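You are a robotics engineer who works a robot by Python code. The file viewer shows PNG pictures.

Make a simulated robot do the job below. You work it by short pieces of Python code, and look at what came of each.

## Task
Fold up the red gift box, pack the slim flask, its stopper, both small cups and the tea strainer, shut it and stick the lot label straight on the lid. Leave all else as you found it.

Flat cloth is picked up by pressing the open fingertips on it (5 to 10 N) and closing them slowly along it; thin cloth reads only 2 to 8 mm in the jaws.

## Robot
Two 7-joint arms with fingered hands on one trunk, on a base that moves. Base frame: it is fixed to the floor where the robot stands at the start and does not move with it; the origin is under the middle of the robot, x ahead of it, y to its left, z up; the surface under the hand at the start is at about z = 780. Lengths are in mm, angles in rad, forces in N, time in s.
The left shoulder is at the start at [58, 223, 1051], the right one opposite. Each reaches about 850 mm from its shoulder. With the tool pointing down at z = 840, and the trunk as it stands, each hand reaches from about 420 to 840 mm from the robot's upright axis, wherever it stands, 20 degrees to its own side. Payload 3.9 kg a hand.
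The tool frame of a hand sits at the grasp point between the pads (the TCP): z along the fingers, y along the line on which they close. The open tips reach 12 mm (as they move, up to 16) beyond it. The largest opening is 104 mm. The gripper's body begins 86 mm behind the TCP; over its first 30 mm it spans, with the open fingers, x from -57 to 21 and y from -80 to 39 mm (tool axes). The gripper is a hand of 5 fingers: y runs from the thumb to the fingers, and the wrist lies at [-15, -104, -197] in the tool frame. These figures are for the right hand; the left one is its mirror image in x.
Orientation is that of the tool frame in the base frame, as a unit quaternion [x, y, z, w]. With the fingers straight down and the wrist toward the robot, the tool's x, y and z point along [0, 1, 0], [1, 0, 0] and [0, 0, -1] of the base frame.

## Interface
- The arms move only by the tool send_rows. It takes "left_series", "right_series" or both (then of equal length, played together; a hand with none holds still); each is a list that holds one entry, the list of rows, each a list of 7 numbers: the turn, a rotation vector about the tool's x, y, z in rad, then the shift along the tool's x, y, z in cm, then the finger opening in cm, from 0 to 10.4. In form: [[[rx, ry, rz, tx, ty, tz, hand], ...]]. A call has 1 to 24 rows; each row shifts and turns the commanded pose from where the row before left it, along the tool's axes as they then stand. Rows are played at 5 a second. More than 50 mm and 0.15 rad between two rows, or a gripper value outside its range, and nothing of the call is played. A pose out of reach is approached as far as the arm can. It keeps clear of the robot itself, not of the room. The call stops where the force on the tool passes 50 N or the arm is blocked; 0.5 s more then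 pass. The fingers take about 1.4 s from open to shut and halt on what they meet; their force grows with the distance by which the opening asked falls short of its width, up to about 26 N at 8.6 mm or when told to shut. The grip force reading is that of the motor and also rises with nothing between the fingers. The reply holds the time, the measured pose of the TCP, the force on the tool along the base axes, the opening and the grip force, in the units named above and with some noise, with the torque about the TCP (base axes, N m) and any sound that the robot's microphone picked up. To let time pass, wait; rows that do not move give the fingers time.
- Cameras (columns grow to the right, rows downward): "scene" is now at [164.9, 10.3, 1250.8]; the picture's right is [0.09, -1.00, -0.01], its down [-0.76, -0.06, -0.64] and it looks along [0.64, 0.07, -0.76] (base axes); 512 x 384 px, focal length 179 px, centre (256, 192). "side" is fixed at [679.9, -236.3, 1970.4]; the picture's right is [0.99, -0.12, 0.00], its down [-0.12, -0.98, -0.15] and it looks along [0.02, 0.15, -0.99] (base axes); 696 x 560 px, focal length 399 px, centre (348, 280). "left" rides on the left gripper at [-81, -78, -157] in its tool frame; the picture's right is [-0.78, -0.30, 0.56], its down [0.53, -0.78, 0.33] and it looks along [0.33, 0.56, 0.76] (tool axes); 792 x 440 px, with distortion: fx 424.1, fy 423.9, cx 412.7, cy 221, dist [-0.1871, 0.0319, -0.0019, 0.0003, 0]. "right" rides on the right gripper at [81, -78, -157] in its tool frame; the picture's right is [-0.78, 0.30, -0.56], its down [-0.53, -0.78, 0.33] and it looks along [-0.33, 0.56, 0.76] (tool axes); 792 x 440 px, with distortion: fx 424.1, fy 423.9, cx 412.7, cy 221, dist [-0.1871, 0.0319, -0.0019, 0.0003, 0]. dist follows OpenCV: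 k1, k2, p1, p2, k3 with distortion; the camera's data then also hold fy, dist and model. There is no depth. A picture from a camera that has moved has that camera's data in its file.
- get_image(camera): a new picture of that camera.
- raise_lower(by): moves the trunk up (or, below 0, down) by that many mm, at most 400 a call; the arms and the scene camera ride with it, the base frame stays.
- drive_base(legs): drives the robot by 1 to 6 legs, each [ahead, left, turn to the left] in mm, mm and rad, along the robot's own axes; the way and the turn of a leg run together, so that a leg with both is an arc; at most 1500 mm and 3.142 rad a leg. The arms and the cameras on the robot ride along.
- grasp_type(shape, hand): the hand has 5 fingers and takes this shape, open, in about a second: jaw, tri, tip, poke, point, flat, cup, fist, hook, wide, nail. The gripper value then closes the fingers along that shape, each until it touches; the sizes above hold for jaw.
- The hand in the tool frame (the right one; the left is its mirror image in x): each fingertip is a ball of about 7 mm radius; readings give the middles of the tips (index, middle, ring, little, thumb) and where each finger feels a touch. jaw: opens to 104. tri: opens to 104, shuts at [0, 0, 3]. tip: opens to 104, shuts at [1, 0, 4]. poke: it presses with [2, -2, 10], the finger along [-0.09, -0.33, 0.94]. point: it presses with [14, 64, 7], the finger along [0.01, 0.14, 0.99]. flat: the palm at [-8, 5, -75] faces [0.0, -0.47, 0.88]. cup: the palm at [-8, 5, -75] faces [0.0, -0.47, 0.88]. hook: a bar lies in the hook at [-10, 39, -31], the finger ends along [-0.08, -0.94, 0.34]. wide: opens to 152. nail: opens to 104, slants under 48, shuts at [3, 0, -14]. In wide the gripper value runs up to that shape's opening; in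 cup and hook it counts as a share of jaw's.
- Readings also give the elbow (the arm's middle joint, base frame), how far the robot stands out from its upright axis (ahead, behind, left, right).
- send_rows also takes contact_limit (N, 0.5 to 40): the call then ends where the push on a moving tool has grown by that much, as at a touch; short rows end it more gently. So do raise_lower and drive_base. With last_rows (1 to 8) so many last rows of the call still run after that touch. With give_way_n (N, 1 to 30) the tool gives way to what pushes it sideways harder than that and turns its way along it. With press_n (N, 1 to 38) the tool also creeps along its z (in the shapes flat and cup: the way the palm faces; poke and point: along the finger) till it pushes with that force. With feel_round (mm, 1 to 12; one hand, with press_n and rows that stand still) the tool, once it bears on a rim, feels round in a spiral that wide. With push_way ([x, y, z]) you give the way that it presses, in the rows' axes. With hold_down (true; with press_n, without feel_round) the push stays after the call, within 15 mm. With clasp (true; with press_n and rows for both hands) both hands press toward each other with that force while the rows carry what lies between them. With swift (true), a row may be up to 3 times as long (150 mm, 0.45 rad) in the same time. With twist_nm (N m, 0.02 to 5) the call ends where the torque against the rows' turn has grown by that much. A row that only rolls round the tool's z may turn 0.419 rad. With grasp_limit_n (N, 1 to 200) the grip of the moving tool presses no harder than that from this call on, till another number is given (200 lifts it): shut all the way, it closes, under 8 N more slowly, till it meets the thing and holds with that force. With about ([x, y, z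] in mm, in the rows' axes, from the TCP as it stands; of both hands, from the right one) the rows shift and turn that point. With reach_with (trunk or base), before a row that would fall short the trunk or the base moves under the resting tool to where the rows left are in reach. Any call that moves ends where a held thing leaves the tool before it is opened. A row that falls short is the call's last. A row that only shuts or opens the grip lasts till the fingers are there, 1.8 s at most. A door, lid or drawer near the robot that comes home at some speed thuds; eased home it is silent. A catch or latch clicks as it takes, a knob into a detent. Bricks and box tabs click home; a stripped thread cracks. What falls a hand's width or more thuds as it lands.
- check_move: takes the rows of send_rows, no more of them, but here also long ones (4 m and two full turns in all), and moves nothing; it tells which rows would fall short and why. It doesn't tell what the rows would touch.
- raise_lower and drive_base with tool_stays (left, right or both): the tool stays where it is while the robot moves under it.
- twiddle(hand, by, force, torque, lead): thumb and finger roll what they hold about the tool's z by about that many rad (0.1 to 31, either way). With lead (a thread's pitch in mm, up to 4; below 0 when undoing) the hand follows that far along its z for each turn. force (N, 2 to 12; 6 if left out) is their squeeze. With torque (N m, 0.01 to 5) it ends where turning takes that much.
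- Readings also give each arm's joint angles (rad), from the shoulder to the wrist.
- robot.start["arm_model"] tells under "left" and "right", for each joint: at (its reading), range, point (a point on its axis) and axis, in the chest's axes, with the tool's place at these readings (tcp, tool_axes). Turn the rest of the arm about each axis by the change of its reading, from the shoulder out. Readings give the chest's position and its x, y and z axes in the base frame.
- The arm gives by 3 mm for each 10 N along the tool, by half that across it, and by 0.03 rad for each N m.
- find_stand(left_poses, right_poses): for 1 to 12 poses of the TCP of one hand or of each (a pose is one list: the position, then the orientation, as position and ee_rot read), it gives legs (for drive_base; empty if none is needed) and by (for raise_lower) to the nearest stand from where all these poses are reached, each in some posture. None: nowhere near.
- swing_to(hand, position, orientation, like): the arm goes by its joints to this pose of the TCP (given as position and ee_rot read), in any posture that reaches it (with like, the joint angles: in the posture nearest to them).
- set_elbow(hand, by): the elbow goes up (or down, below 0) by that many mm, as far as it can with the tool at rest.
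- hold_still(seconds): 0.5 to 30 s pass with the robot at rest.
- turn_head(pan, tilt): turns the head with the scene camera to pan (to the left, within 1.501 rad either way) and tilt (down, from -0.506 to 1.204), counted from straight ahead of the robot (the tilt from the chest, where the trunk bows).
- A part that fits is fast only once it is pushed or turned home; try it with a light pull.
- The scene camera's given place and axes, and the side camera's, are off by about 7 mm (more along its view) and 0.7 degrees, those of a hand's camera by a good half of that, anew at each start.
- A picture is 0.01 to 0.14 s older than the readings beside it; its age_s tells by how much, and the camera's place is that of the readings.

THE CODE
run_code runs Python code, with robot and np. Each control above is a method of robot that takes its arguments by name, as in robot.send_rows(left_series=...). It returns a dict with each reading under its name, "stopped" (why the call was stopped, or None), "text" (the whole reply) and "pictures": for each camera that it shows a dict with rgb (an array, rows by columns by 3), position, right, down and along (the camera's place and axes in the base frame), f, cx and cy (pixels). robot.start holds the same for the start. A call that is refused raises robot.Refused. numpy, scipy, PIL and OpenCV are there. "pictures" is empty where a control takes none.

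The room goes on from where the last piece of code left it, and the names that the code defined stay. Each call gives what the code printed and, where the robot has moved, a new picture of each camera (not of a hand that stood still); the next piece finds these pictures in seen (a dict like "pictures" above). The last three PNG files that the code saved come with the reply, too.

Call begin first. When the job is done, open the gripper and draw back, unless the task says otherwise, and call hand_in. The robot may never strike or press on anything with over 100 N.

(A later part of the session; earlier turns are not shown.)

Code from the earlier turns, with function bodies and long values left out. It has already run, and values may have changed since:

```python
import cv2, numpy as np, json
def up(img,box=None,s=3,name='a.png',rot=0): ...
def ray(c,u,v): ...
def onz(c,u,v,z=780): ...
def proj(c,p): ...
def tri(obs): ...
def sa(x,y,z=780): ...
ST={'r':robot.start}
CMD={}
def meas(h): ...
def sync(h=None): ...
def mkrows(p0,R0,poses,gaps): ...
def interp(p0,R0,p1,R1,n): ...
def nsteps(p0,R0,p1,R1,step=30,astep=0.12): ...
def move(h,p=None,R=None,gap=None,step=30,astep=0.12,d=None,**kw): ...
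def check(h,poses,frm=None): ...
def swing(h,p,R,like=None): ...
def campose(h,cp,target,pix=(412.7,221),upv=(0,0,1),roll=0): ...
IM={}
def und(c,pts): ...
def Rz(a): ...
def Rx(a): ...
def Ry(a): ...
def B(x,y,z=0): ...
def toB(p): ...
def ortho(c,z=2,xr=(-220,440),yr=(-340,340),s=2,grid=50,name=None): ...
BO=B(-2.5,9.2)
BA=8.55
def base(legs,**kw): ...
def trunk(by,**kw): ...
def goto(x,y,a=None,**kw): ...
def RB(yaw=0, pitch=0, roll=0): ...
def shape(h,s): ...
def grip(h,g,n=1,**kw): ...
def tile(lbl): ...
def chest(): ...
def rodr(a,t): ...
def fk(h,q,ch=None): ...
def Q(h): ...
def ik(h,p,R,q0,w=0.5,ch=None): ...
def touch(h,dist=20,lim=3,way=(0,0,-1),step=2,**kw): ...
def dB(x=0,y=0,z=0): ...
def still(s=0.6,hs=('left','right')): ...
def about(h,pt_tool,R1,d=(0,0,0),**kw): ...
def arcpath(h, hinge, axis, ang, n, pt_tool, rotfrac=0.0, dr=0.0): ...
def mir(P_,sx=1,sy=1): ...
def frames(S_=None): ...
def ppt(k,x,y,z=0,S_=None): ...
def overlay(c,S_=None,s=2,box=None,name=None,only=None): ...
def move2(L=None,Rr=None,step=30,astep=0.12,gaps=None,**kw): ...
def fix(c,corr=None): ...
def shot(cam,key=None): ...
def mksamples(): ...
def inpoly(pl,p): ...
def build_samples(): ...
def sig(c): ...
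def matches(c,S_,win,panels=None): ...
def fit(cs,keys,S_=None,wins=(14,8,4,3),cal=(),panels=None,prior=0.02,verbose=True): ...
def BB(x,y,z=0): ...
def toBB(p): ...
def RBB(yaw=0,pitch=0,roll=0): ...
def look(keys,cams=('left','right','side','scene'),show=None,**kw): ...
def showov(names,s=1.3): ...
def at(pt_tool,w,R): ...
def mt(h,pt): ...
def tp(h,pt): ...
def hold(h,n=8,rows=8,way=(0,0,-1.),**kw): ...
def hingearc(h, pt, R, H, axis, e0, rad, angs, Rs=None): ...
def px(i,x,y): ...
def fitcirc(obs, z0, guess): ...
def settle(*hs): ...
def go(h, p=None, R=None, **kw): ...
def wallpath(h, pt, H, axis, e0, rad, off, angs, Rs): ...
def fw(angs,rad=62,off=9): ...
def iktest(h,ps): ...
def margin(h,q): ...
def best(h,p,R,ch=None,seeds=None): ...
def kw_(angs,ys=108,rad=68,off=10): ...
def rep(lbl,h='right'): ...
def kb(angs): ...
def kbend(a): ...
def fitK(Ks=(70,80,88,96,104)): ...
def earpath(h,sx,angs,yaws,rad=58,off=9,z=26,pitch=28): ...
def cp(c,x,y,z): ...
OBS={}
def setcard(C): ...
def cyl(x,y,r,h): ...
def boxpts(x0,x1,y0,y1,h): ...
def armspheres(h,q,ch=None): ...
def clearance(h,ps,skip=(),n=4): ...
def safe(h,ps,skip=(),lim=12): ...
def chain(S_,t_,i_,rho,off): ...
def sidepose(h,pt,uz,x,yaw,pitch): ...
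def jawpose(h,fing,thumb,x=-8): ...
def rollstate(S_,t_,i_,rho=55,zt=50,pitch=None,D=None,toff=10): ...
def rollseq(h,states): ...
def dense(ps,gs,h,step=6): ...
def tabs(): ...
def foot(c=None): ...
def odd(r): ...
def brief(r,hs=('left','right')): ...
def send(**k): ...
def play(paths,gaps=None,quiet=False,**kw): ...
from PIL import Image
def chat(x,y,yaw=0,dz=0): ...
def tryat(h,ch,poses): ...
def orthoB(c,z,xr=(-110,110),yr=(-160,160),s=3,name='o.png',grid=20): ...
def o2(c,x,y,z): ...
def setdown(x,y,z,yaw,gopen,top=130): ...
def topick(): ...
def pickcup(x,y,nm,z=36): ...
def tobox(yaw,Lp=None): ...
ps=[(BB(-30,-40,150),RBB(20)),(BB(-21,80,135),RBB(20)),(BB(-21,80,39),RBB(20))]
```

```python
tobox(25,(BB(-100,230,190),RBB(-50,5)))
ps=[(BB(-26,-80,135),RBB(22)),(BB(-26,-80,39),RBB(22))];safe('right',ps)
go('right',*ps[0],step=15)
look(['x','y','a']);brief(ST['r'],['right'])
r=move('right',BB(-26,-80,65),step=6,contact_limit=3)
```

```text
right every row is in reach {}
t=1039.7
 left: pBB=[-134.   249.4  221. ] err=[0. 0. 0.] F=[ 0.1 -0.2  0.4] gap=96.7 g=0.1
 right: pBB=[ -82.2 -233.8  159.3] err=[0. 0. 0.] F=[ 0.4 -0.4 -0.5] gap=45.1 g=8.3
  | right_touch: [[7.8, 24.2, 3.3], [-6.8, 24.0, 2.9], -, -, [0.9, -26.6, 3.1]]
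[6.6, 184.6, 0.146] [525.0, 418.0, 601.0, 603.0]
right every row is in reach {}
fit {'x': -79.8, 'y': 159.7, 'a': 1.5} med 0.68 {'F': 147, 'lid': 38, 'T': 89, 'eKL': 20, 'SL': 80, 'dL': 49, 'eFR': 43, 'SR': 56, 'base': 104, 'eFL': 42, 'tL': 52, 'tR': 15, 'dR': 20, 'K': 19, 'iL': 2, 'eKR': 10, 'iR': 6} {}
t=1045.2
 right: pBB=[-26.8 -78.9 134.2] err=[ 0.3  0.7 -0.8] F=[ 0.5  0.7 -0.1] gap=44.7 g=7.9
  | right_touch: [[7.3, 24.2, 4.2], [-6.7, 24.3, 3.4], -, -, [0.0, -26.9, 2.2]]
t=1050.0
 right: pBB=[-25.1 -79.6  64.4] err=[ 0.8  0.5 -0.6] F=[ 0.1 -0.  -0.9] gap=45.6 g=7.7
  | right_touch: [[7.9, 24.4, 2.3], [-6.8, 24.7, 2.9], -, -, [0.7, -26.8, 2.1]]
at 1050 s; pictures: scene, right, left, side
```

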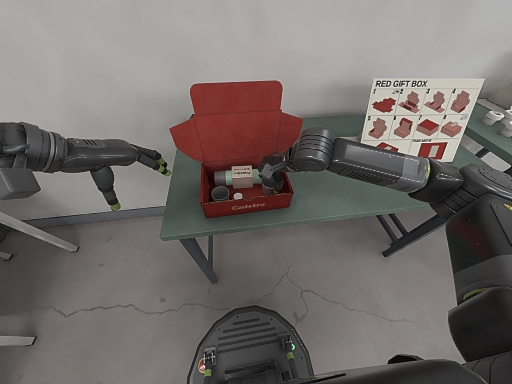

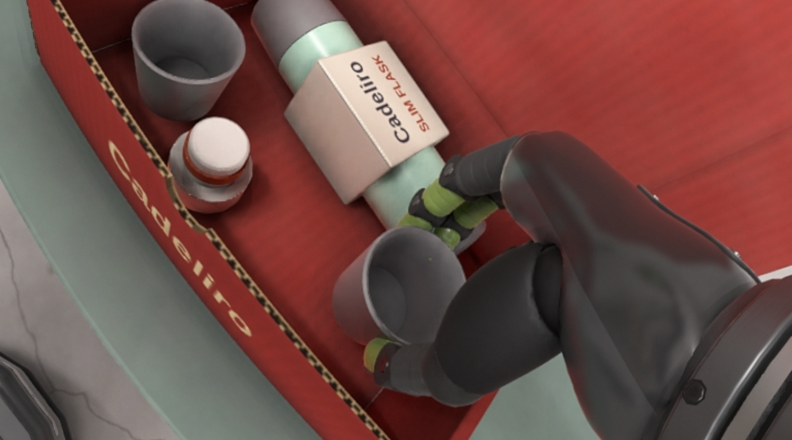

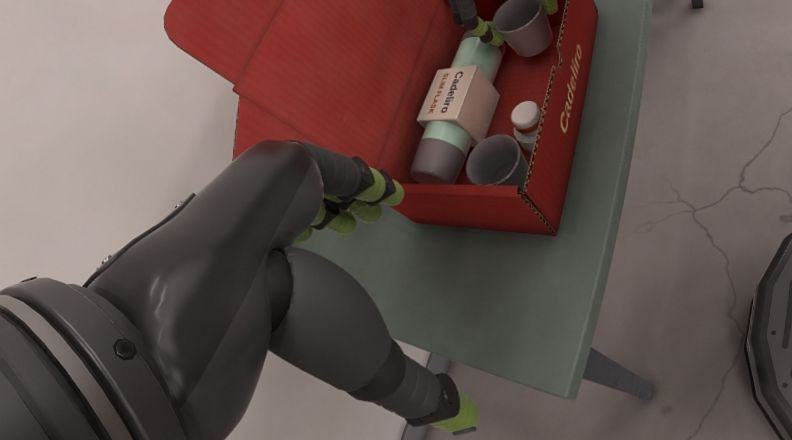

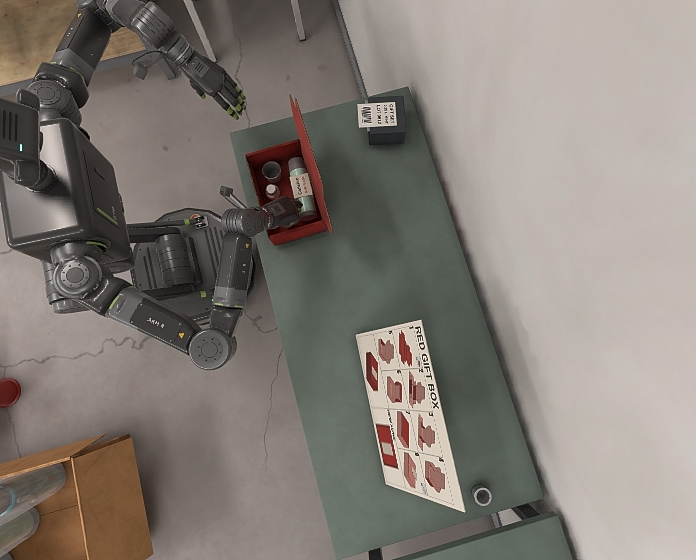

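```python
if setdown(-27,-80,39.3,22,5.7,top=85):
    move('right',BB(-25,-60,150),RBB(10),step=12,quiet=True);settle();look(['x','y','a']);orthoB(IM['right'],47);
```

```text
t=1054.6
 right: pBB=[-27.6 -78.9  47.6] err=[-0.6  1.1  1.3] F=[0.  0.3 0.5] gap=45.6 g=8.0
  | right_touch: [[7.8, 24.1, 3.1], [-7.3, 24.5, 3.3], -, -, [-0.2, -26.3, 2.4]]
t=1057.4
 right: pBB=[-27.9 -80.6  38.2] err=[0. 0. 0.] F=[0.  0.7 1.9] gap=45.0 g=8.4
  | right_touch: [[7.2, 25.7, 3.8], [-6.9, 23.3, 3.1], -, -, [0.0, -27.0, 2.7]]
  | stopped in row 10 (right hand): the force on the tool changed by as much as was asked; the commanded pose now lies on the row's line, as far along as 
z at touch [-27.9 -80.6  38.2]
t=1058.9
 right: pBB=[-27.4 -80.2  38.6] err=[0.5 0.4 0.4] F=[-0.5 -0.5 -0.2] gap=59.5 g=0.1
  | right_touch: [-, [-11.4, 55.6, -5.2], -, -, -]
t=1061.5
 right: pBB=[-28.4 -79.9  87.3] err=[-0.5  0.7 -0.9] F=[ 0.3 -0.5 -0.1] gap=58.5 g=0.0
fit {'x': -80.5, 'y': 158.7, 'a': 1.4} med 0.65 {'base': 104, 'F': 131, 'lid': 42, 'T': 92, 'SL': 93, 'dL': 49, 'eFR': 42, 'SR': 68, 'eFL': 39, 'tL': 67, 'eKR': 21, 'tR': 26, 'dR': 15, 'K': 25, 'eKL': 17, 'iL': 3, 'iR': 18} {}
at 1064 s; pictures: scene, right, side, o.png
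```

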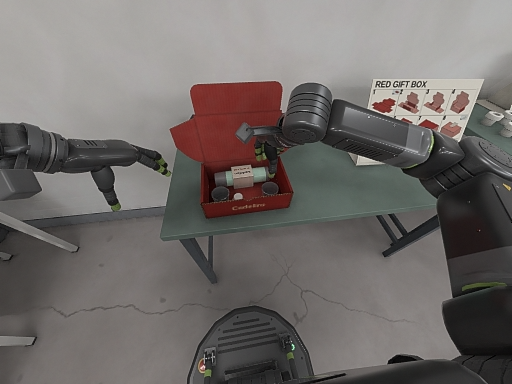

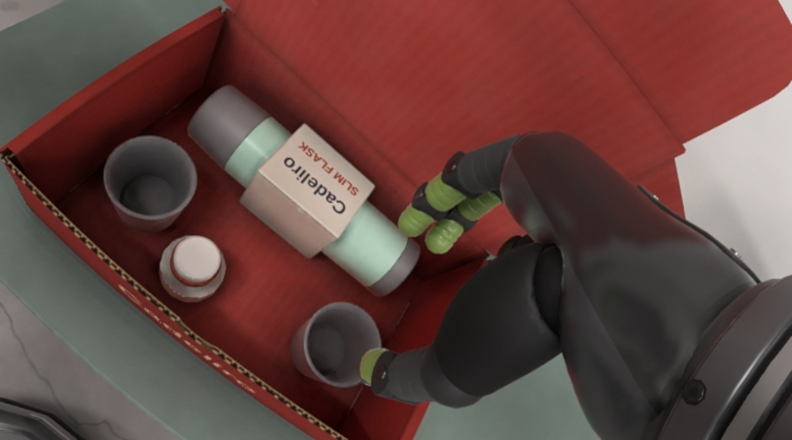

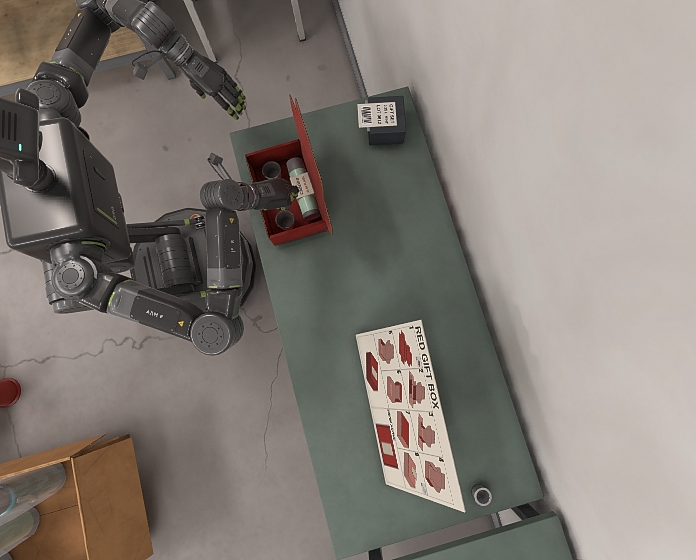

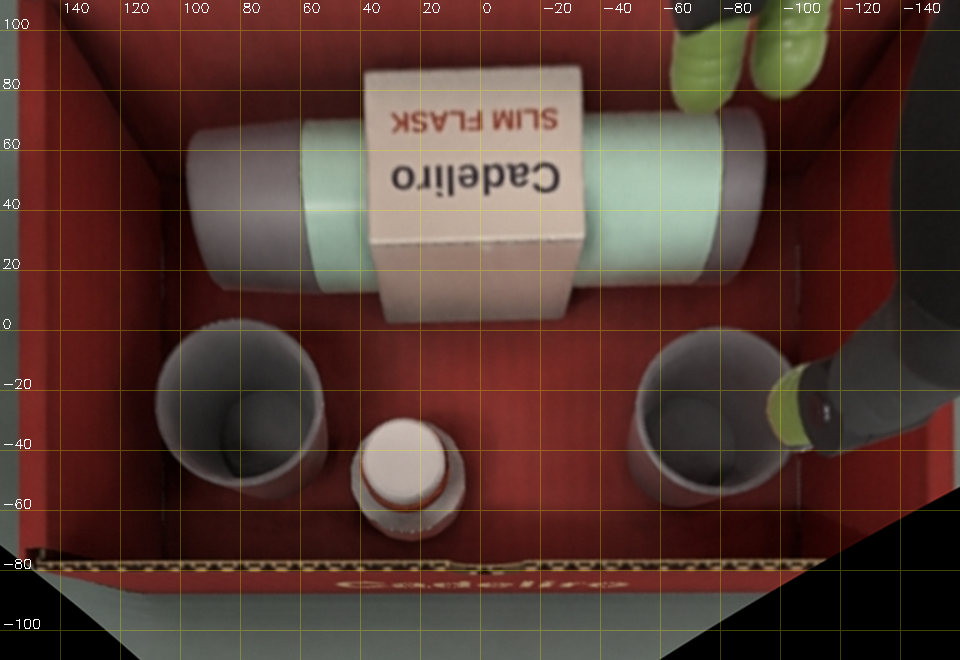

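```python
cd=shot('side')
for nm,(u,v) in {'base front':(254,268),'base right':(190,324),'base left':(185,209),'base fr':(243,305)}.items(): print(nm,[toB(onz(cd,u,v,z)).round() for z in (150,250)])
print('leg',[toB(onz(cd,375,552,z)).round() for z in (0,400,740)])
print('strainer',[toB(onz(cd,482.5,495.5,780+z)).round() for z in (30,50,70)])
def clr(h,q,ch,skip=()):
    sp=armspheres(h,q,ch);c=(sp[:,:3]-BO)@Rz(BA)
    return {k:round((np.linalg.norm(c[:,None]-o[None],axis=2)-sp[:,3:]).min()) for k,o in OBS.items() if k not in skip and k!='disp'}
for s in [(-520,-450),(-500,-520),(-520,-600),(-470,-450)]:
    ch=chat(*s);print(s)
    for yaw in (20,35,50):
        for z in (45,130):
            q,e=ik('right',B(215,-804,z),RB(yaw),Q('right'),ch=ch)
            print('  ',yaw,z,q.round(1),round(e,1),round(margin('right',q),2),toB(fk('right',q,ch)[2][3]).round(),clr('right',q,ch,('strainer',)))
```

```text
base front [array([-352.,  125., -630.]), array([-333.,  100., -530.])]
base right [array([-693.,  -48., -630.]), array([-656.,  -63., -530.])]
base left [array([-601.,  490., -630.]), array([-569.,  446., -530.])]
base fr [array([-441.,  -29., -630.]), array([-417.,  -45., -530.])]
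leg [array([ -159., -1255.,  -780.]), array([ -130., -1065.,  -380.]), array([-105., -903.,  -40.])]
strainer [array([ 220., -812.,   30.]), array([ 216., -804.,   50.]), array([ 212., -795.,   70.])]
(-520, -450)
   20 45 [ 1.5  0.5 -1.   0.5  1.4 -1.  -0.5] 0.0 0.44 [-178. -811.  240.] {'card': -1}
   20 130 [ 1.7  0.5 -1.   0.5  1.4 -1.2 -0.5] 0.0 0.45 [-175. -813.  282.] {'card': 2}
   35 45 [ 1.6  0.4 -0.9  0.1  1.5 -1.1 -1. ] 8.6 0.09 [-160. -775.  265.] {'card': 15}
   35 130 [ 1.7  0.4 -0.9  0.1  1.4 -1.2 -0.9] 8.0 0.09 [-160. -775.  308.] {'card': 25}
   50 45 [ 1.6  0.4 -0.9  0.1  1.5 -1.2 -1.3] 25.9 0.09 [-161. -779.  265.] {'card': 34}
   50 130 [ 1.7  0.4 -0.9  0.1  1.5 -1.3 -1.2] 25.2 0.09 [-161. -779.  307.] {'card': 50}
(-500, -520)
   20 45 [ 1.5  0.6 -1.2  0.9  1.3 -1.  -0.1] 0.0 0.86 [-176. -909.  227.] {'card': -1}
   20 130 [ 1.6  0.6 -1.1  0.9  1.3 -1.2 -0.1] 0.0 0.85 [-170. -909.  265.] {'card': 2}
   35 45 [ 1.5  0.5 -1.   0.7  1.4 -1.1 -0.6] 0.0 0.67 [-164. -888.  224.] {'card': 20}
   35 130 [ 1.6  0.5 -1.   0.7  1.4 -1.2 -0.5] 0.0 0.67 [-159. -889.  266.] {'card': 26}
   50 45 [ 1.6  0.3 -0.9  0.2  1.5 -1.3 -1.1] 0.1 0.21 [-138. -834.  254.] {'card': 49}
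   50 130 [ 1.7  0.4 -0.9  0.3  1.5 -1.4 -1. ] 0.0 0.24 [-137. -838.  295.] {'card': 52}
(-520, -600)
   20 45 [ 1.5  0.4 -1.2  0.8  1.2 -1.  -0. ] 0.0 0.78 [-169. -937.  231.] {'card': -1}
   20 130 [ 1.6  0.4 -1.2  0.8  1.3 -1.1 -0. ] 0.0 0.78 [-164. -937.  271.] {'card': 2}
   35 45 [ 1.5  0.4 -1.1  0.6  1.4 -1.1 -0.5] 0.0 0.58 [-162. -917.  230.] {'card': 20}
   35 130 [ 1.6  0.4 -1.1  0.6  1.4 -1.2 -0.4] 0.0 0.59 [-157. -918.  273.] {'card': 26}
   50 45 [ 1.6  0.2 -1.1  0.1  1.7 -1.2 -1.1] 2.9 0.1 [-145. -858.  265.] {'card': 48}
   50 130 [ 1.8  0.2 -1.2  0.1  1.8 -1.3 -1. ] 2.4 0.1 [-145. -859.  309.] {'card': 52}
(-470, -450)
   20 45 [ 1.4  0.8 -1.1  1.   1.4 -1.  -0.2] 0.0 0.95 [-179. -883.  224.] {'card': -1}
   20 130 [ 1.6  0.8 -1.1  1.   1.4 -1.2 -0.2] 0.0 0.83 [-172. -883.  260.] {'card': 2}
   35 45 [ 1.4  0.7 -1.   0.8  1.5 -1.1 -0.7] 0.0 0.76 [-164. -863.  219.] {'card': 20}
   35 130 [ 1.6  0.7 -1.   0.8  1.5 -1.3 -0.6] 0.0 0.72 [-157. -864.  259.] {'card': 26}
   50 45 [ 1.5  0.5 -0.9  0.5  1.5 -1.3 -1.1] 0.0 0.42 [-136. -825.  236.] {'card': 49}
   50 130 [ 1.6  0.6 -0.9  0.5  1.5 -1.4 -1. ] 0.0 0.43 [-132. -827.  278.] {'card': 52}
at 1066 s; pictures: none, as the robot has not moved
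```

```python
ps=[(BB(-80,-150,200),RBB(15)),(B(-255,-210,240),RB(25))];safe('right',ps)
for p_ in ps: move('right',*p_,quiet=True)
move('left',BB(-150,270,240),RBB(-40,5),quiet=True)
robot.turn_head(pan=-0.4,tilt=0.6)
t=B(-500,-300);goto(t[0],t[1])
t=B(-460,-460);goto(t[0],t[1])
cs=shot('scene');Image.fromarray(cs['rgb']).resize((1536,1152),Image.LANCZOS).save('scene.png')
```

```text
right every row is in reach {}
t=1078.5
 left: pBB=[ -45.8 -224.5  239.3] err=[0. 0. 0.] F=[-0.4 -0.7  0.2] gap=96.7 g=0.1
 right: pBB=[ -77.  -861.9  242.1] err=[0. 0. 0.] F=[ 1.2  0.  -0.4] gap=58.2 g=0.1
[193.8, -282.6, 0.16] [459.0, 419.0, 608.0, 614.0]
t=1080.4
 left: pBB=[ -12.6 -395.3  240.4] err=[0. 0. 0.] F=[-0.5 -0.8 -1. ] gap=96.7 g=0.1
 right: pBB=[  -44.4 -1032.4   241.2] err=[0. 0. 0.] F=[-0.  -1.  -0.6] gap=58.2 g=0.0
[254.9, -446.5, 0.154] [459.0, 419.0, 607.0, 614.0]
at 1080 s; pictures: scene, right, left, side, scene.png
```

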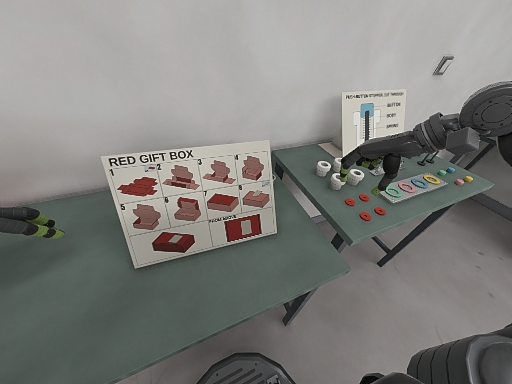

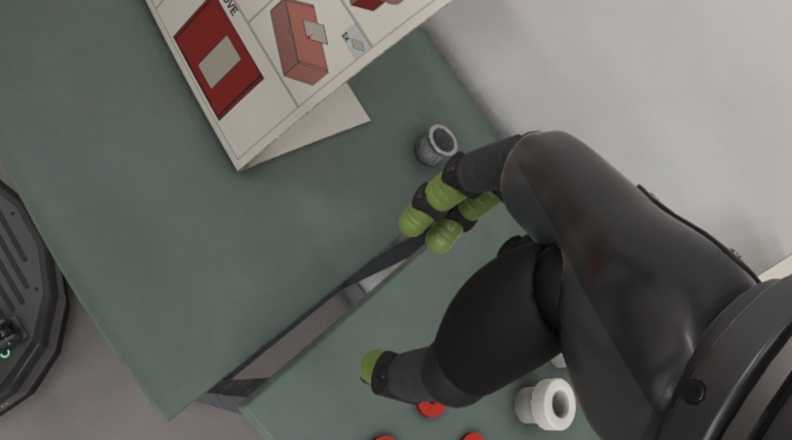

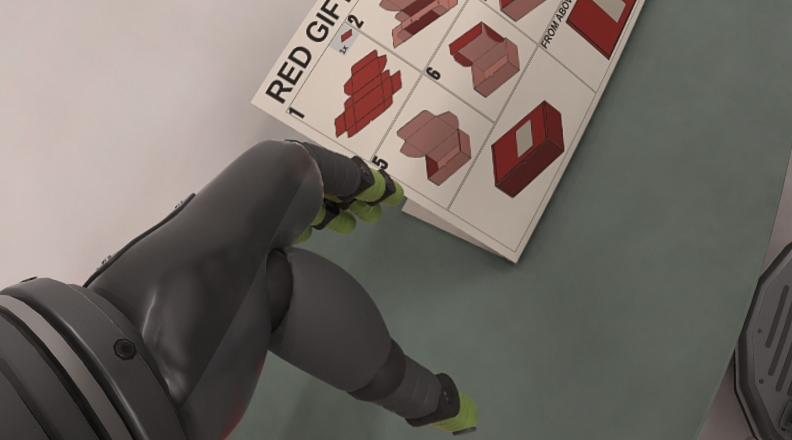

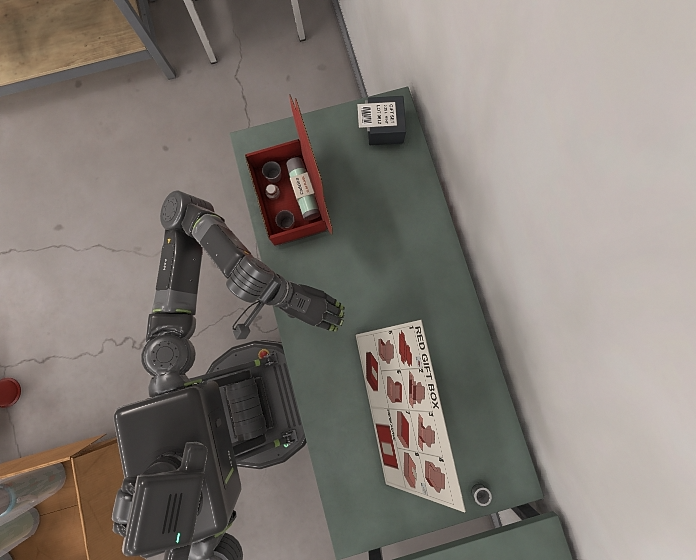

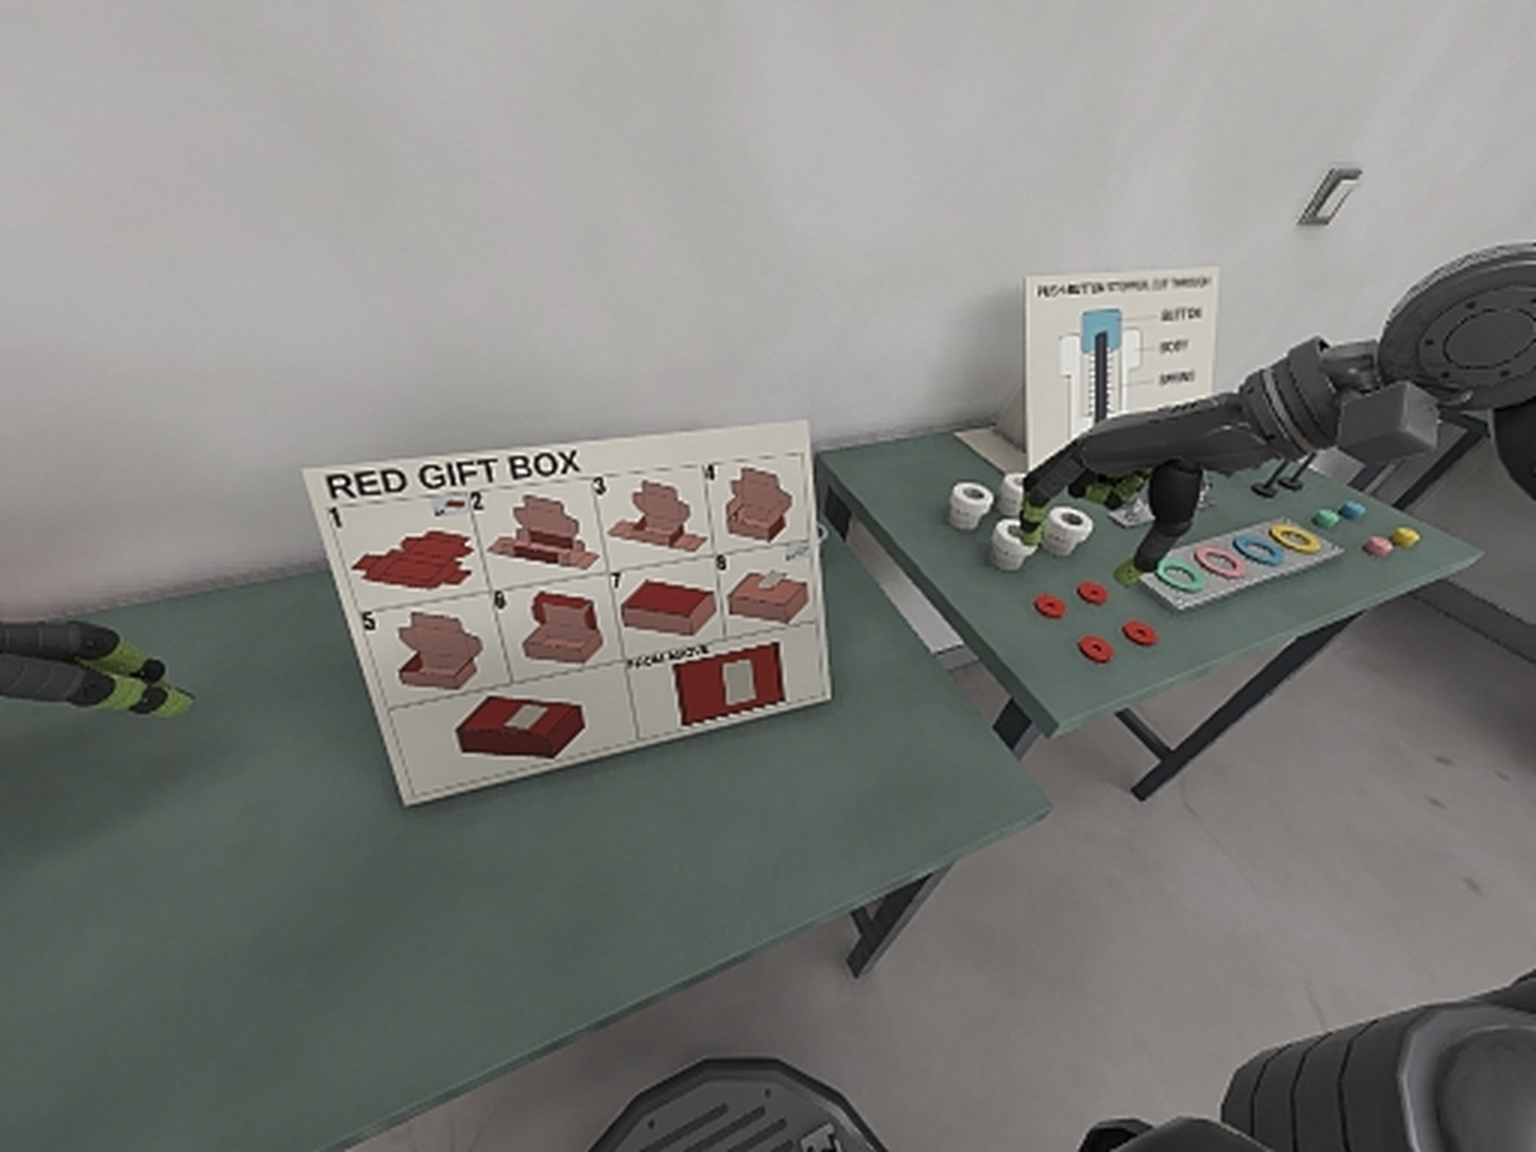

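```python
c0=shot('right')
ps=[(B(60,-880,170),RB(40)),(B(170,-850,130),RB(45))];safe('right',ps,lim=30)
move('right',*ps[0],step=20,gap=8.5,quiet=True);go('right',*ps[1],step=15);c1=shot('right')
ps=[(B(210,-812,115),RB(48))];safe('right',ps,lim=30);go('right',*ps[0],step=10);c2=shot('right')
ims=[]
for c in (c0,c1,c2):
    u,v=np.ravel(proj(c,B(216,-804,35)));ims.append(cv2.resize(c['rgb'][int(v)-65:int(v)+65,int(u)-65:int(u)+65],None,fx=4,fy=4,interpolation=cv2.INTER_CUBIC));print(int(u)-65,int(v)-65)
Image.fromarray(np.hstack([i[:520] for i in ims if i.shape[0]==520])).save('a.png')
```

```text
right every row is in reach {}
right every row is in reach {'card': 55, 'strainer': 77}
374 73
299 175
278 239
at 1090 s; pictures: scene, right, side, a.png
```

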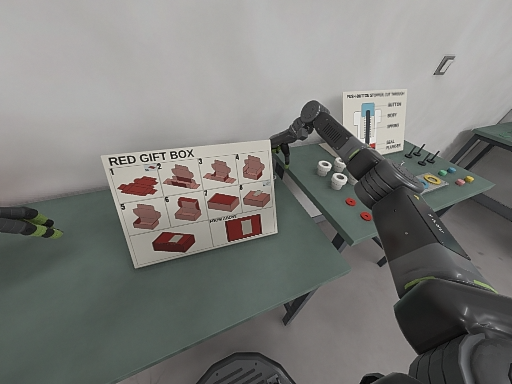

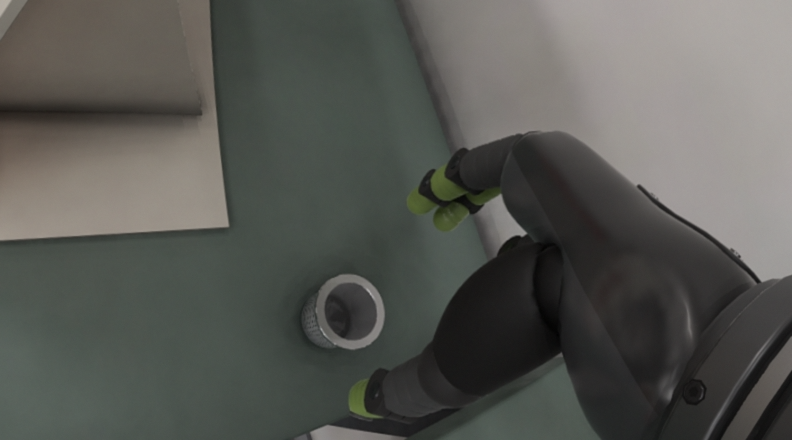

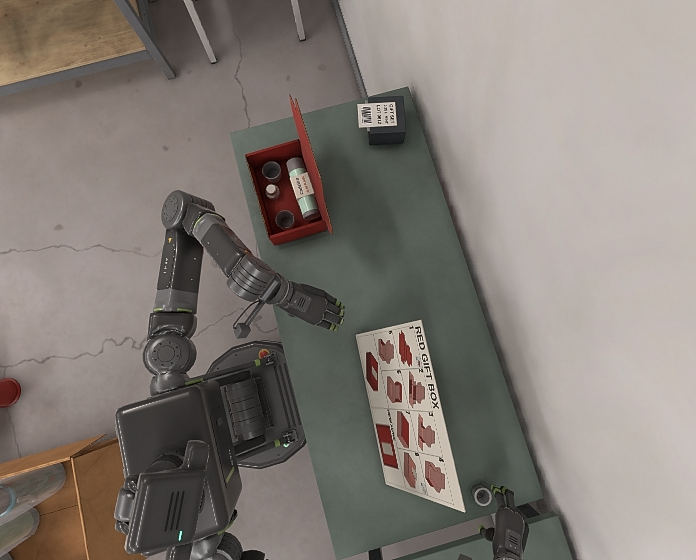

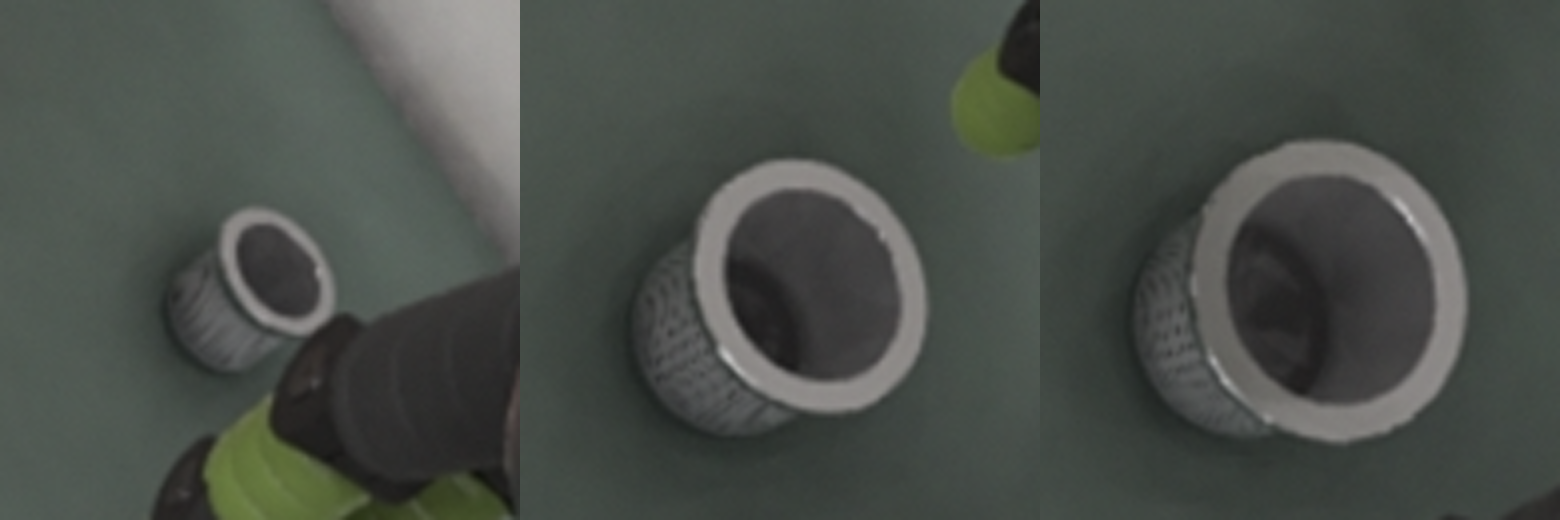

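```python
def px(c,o,x0,pts): return [(c,o[0]+(u-x0+.5)/4-.5,o[1]+(v+.5)/4-.5) for u,v in pts]
obs=px(c0,(374,73),0,[(255,207),(335,295),(295,337),(220,250)])+px(c1,(299,175),520,[(795,158),(927,305),(830,412),(695,265)])+px(c2,(278,239),1040,[(1322,139),(1466,295),(1338,442),(1194,285)])
print(fitcirc(obs,50,(216,-804,50)))
for c,o,x0,pts in [(c0,(374,73),0,[(166,305),(225,372),(185,352)]),(c1,(299,175),520,[(633,330),(735,436),(665,405)]),(c2,(278,239),1040,[(1135,320),(1240,436),(1165,400)])]:
    print([toB(onz(*q,781)).round(1)[:2] for q in px(c,o,x0,pts)])
ortho(c2,5,(-20,300),(-880,-560),2.5,50,'o.png');
```

```text
(array([ 220.3, -808.9,   35.5]), np.float64(23.6), np.float64(1.0))
[array([ 203.5, -796. ]), array([ 208.3, -825.6]), array([ 198.1, -812.7])]
[array([ 201.1, -803.8]), array([ 214.6, -828.4]), array([ 202.5, -819. ])]
[array([ 200.2, -803.8]), array([ 212.6, -827.1]), array([ 201.5, -817.8])]
at 1090 s; pictures: o.png
```

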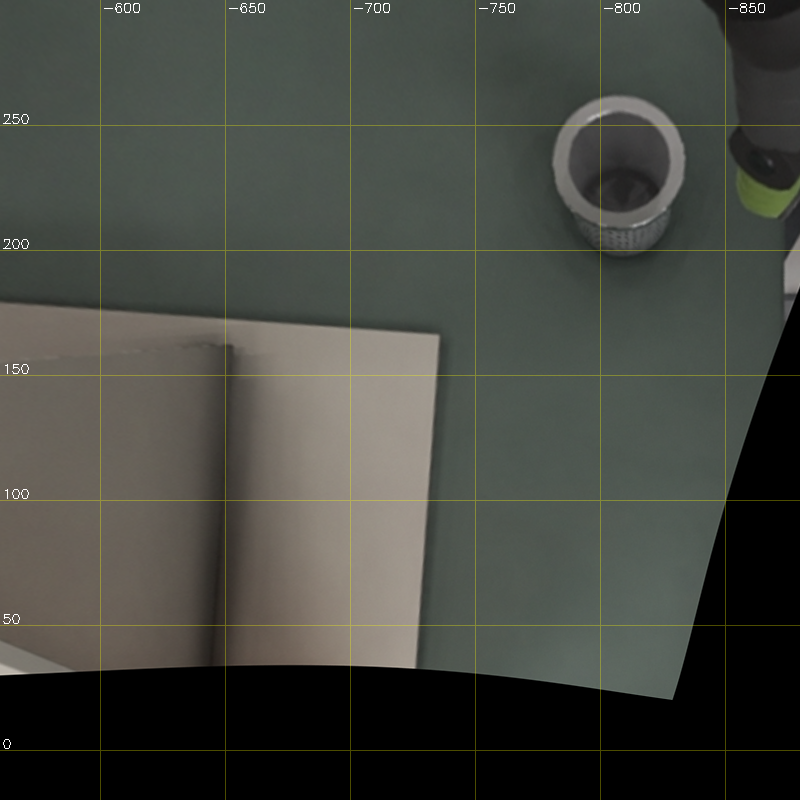

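```python
ps=[(B(220.3,-809,75),RB(48)),(B(220.3,-809,30),RB(48))];safe('right',ps,skip=('strainer',),lim=30)
go('right',*ps[0],gap=6.6,step=8)
r=move('right',*ps[1],step=5,contact_limit=3)
if not r['stopped']:
    grip('right',0,n=4,grasp_limit_n=6)
    move('right',d=(0,0,30),step=6);print(ST['r']['right_fingertips'])
```

```text
right every row is in reach {'card': 48}
t=1098.0
 right: pBB=[ 279.9 -974.4   31.5] err=[2.  0.1 1.5] F=[ 0.3 -0.9  0.6] gap=66.0 g=0.0
t=1100.7
 right: pBB=[ 280.1 -974.2   31.3] err=[2.2 0.4 1.3] F=[0.2 0.9 0. ] gap=30.6 g=5.0
  | right_touch: [[8.3, 17.5, 3.2], [-4.6, 14.0, 3.8], -, -, [1.3, -21.4, -1.7]]
t=1102.1
 right: pBB=[ 279.8 -974.5   60. ] err=[1.9 0.  0. ] F=[-0.9 -0.7  0.4] gap=28.4 g=6.1
  | right_touch: [[8.2, 16.1, 3.1], [-6.4, 13.8, 3.5], -, -, [1.1, -20.9, -1.1]]
[[9.1, 22.3, 3.8], [-8.7, 17.1, 4.3], [-24.7, -4.8, -64.9], [-37.6, -5.3, -69.7], [-0.3, -25.9, 3.0]]
at 1102 s; pictures: scene, right, side
```

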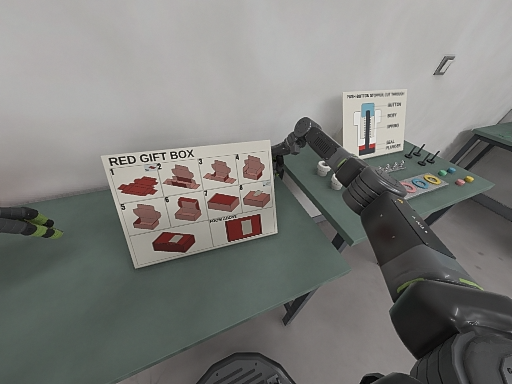

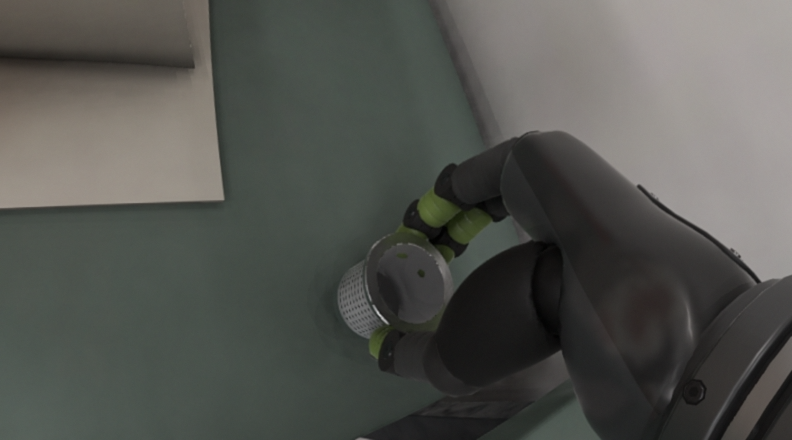

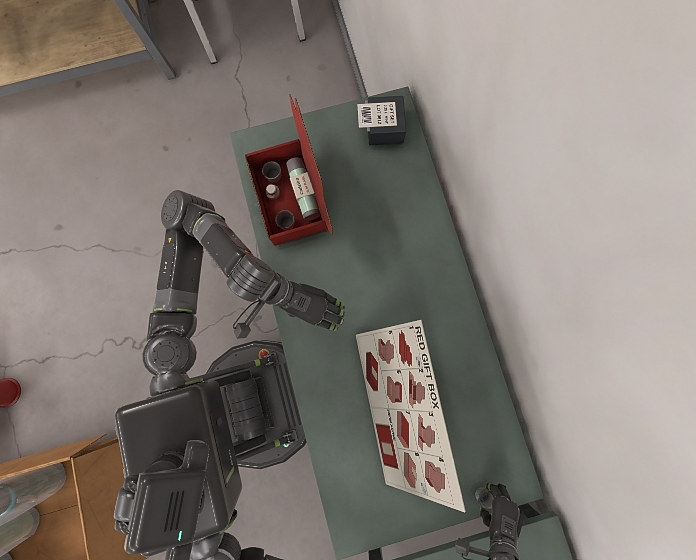

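```python
del OBS['strainer']
grip('right',0,n=2,grasp_limit_n=8,quiet=True)
ps=[(B(205,-820,100),RB(48)),(B(120,-852,130),RB(45)),(B(20,-850,160),RB(38)),(B(-90,-820,190),RB(28))];safe('right',ps,lim=30)
for p_ in ps: r=move('right',*p_,step=15,quiet=True)
brief(r,['right'])
t=B(-520,-250);goto(t[0],t[1])
ps=[(B(-120,-480,180),RB(25))];safe('right',ps,lim=30);move('right',*ps[0],step=15,quiet=True)
t=B(-612,200);goto(t[0],t[1])
robot.turn_head(pan=-0.1,tilt=0.75)
move('left',BB(-80,260,190),RBB(-55,5),quiet=True)
ps=[(BB(-30,-70,150),RBB(60)),(BB(-12,-4,125),RBB(75)),(BB(-12,-4,35),RBB(75))];safe('right',ps)
move('right',*ps[0],step=15,quiet=True);go('right',*ps[1],step=12)
look(['x','y','a']);brief(ST['r'],['right'])
up(IM['right']['rgb'],(300,190,500,390),4,'a.png')
```

```text
right every row is in reach {'card': 62}
t=1112.2
 right: pBB=[ -32.3 -977.2  190.6] err=[0.3 1.  0.6] F=[ 0.2 -0.4  0.3] gap=29.6 g=7.5
  | right_touch: [[8.1, 17.0, 3.1], [-5.4, 13.5, 3.3], -, -, [2.4, -20.7, 1.2]]
t=1114.4
 left: pBB=[ -63.4 -178.3  241. ] err=[0. 0. 0.] F=[-0.2  0.  -0.1] gap=96.7 g=0.0
 right: pBB=[ -86.  -761.4  189.7] err=[0. 0. 0.] F=[-0.4  1.1  0.2] gap=29.9 g=7.8
  | right_touch: [[8.0, 16.9, 3.0], [-6.4, 14.5, 3.3], -, -, [0.7, -20.1, 0.8]]
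[164.9, -240.6, 0.149] [459.0, 420.0, 609.0, 617.0]
right every row is in reach {}
t=1119.8
 left: pBB=[-145.4  272.3  240. ] err=[0. 0. 0.] F=[ 0.3  0.5 -0.3] gap=96.7 g=0.1
 right: pBB=[-134.  -188.8  180.2] err=[0. 0. 0.] F=[ 0.3 -0.3 -0.4] gap=29.6 g=7.8
  | right_touch: [[7.4, 16.6, 3.1], [-6.0, 14.1, 3.1], -, -, [1.6, -21.4, 0.8]]
[5.6, 190.1, 0.158] [460.0, 420.0, 607.0, 607.0]
right every row is in reach {}
fit {'x': -80.2, 'y': 160.3, 'a': 1.5} med 0.71 {'base': 100, 'F': 106, 'lid': 37, 'T': 84, 'eFL': 41, 'dL': 75, 'SL': 89, 'tL': 64, 'K': 23, 'eKL': 19, 'iL': 9, 'eFR': 27, 'eKR': 18, 'SR': 58, 'dR': 20, 'tR': 22} {}
t=1129.4
 right: pBB=[-12.3  -5.6 124.7] err=[ 0.  -0.1 -0.3] F=[ 0.6 -0.2 -0.4] gap=28.2 g=8.2
  | right_touch: [[7.4, 17.2, 2.9], [-5.8, 13.4, 3.3], -, -, [1.2, -20.9, -0.3]]
at 1129 s; pictures: scene, right, left, side, a.png
```

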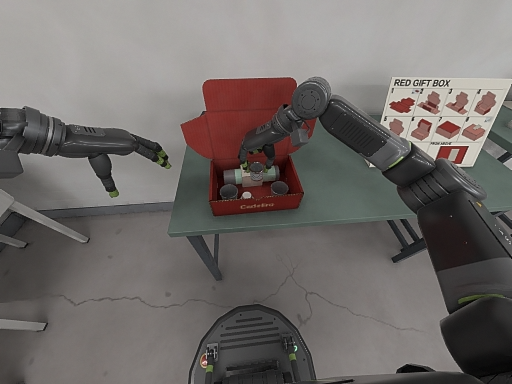

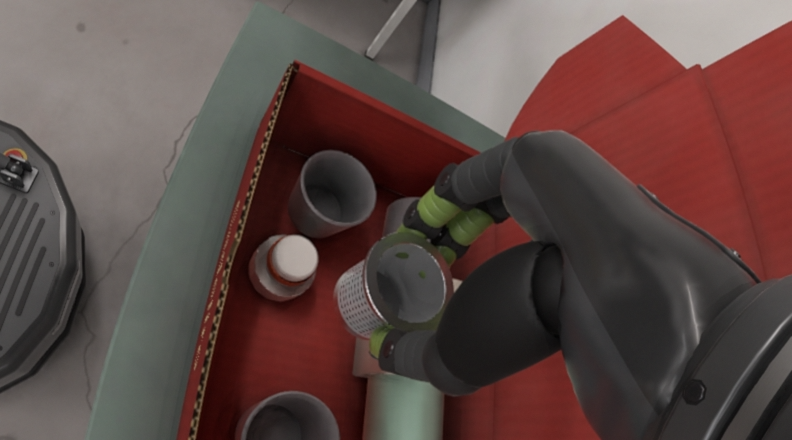

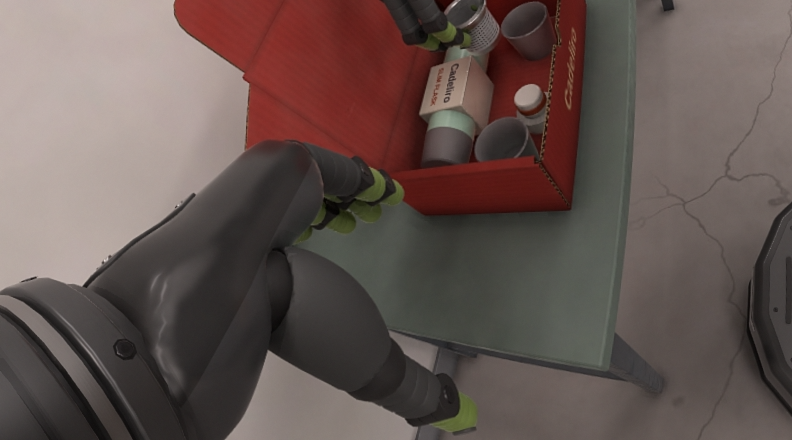

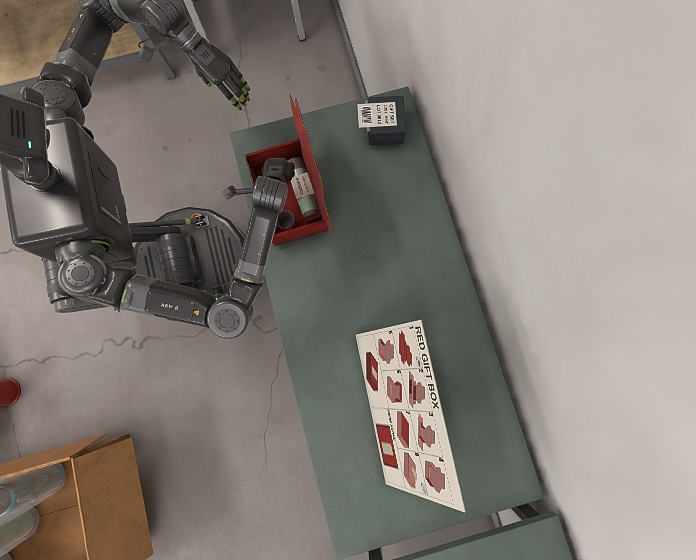

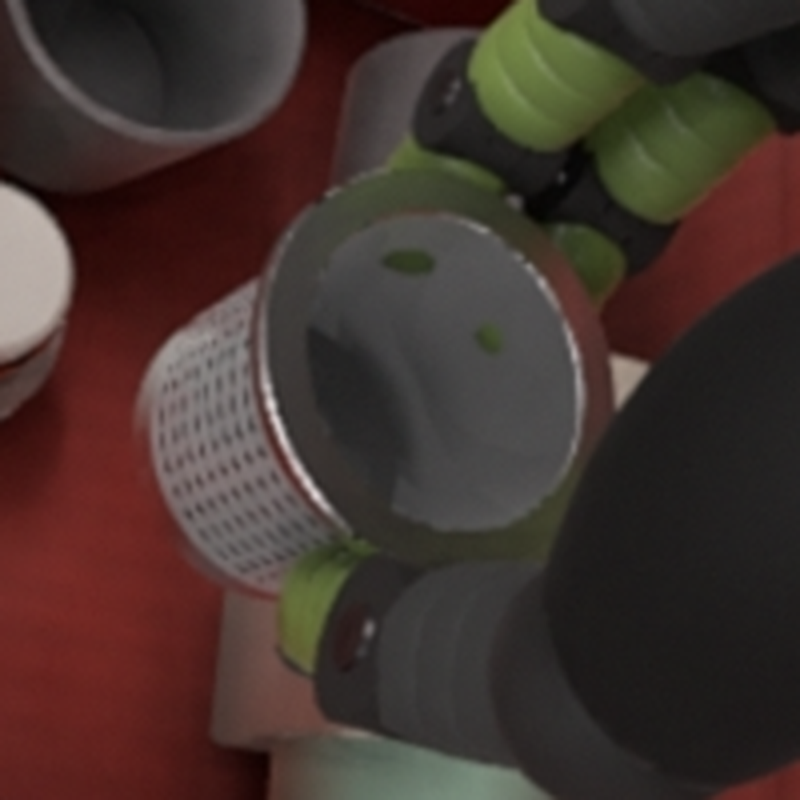

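```python
if setdown(-10,-6,34.6,75,4.9,top=110):
    move('right',BB(-25,-50,160),RBB(10),step=12,quiet=True);settle();look(['x','y','a']);orthoB(IM['right'],42);
```

```text
t=1135.6
 right: pBB=[-8.7 -7.3 41.5] err=[ 1.3 -1.2 -0.1] F=[ 0.   0.3 -0.2] gap=27.7 g=8.1
  | right_touch: [[8.3, 16.2, 3.4], [-6.2, 14.2, 3.4], -, -, [0.8, -20.8, 0.4]]
t=1138.3
 right: pBB=[-10.9  -5.4  34.5] err=[0. 0. 0.] F=[ 0.4 -0.4  1.1] gap=27.8 g=8.7
  | right_touch: [[7.9, 17.1, 4.6], [-6.3, 13.8, 4.0], -, -, [1.0, -21.1, 0.3]]
  | stopped in row 10 (right hand): the force on the tool changed by as much as was asked; the commanded pose now lies on the row's line, as far along as 
z at touch [-10.9  -5.4  34.5]
t=1140.5
 right: pBB=[-10.9  -5.5  34.2] err=[-0.  -0.1 -0.3] F=[0.2 0.8 0.4] gap=48.1 g=0.0
t=1143.0
 right: pBB=[-9.9 -6.8 83.8] err=[ 1.  -1.4 -0.7] F=[ 0.6  0.3 -0.7] gap=48.3 g=0.0
fit {'x': -80.5, 'y': 159.8, 'a': 1.3} med 0.66 {'base': 105, 'F': 131, 'lid': 34, 'T': 97, 'tL': 67, 'dL': 49, 'eFL': 40, 'SL': 92, 'tR': 27, 'dR': 19, 'K': 28, 'eKL': 18, 'iL': 8, 'eFR': 37, 'eKR': 20, 'SR': 68, 'iR': 11} {}
at 1146 s; pictures: scene, right, side, o.png
```

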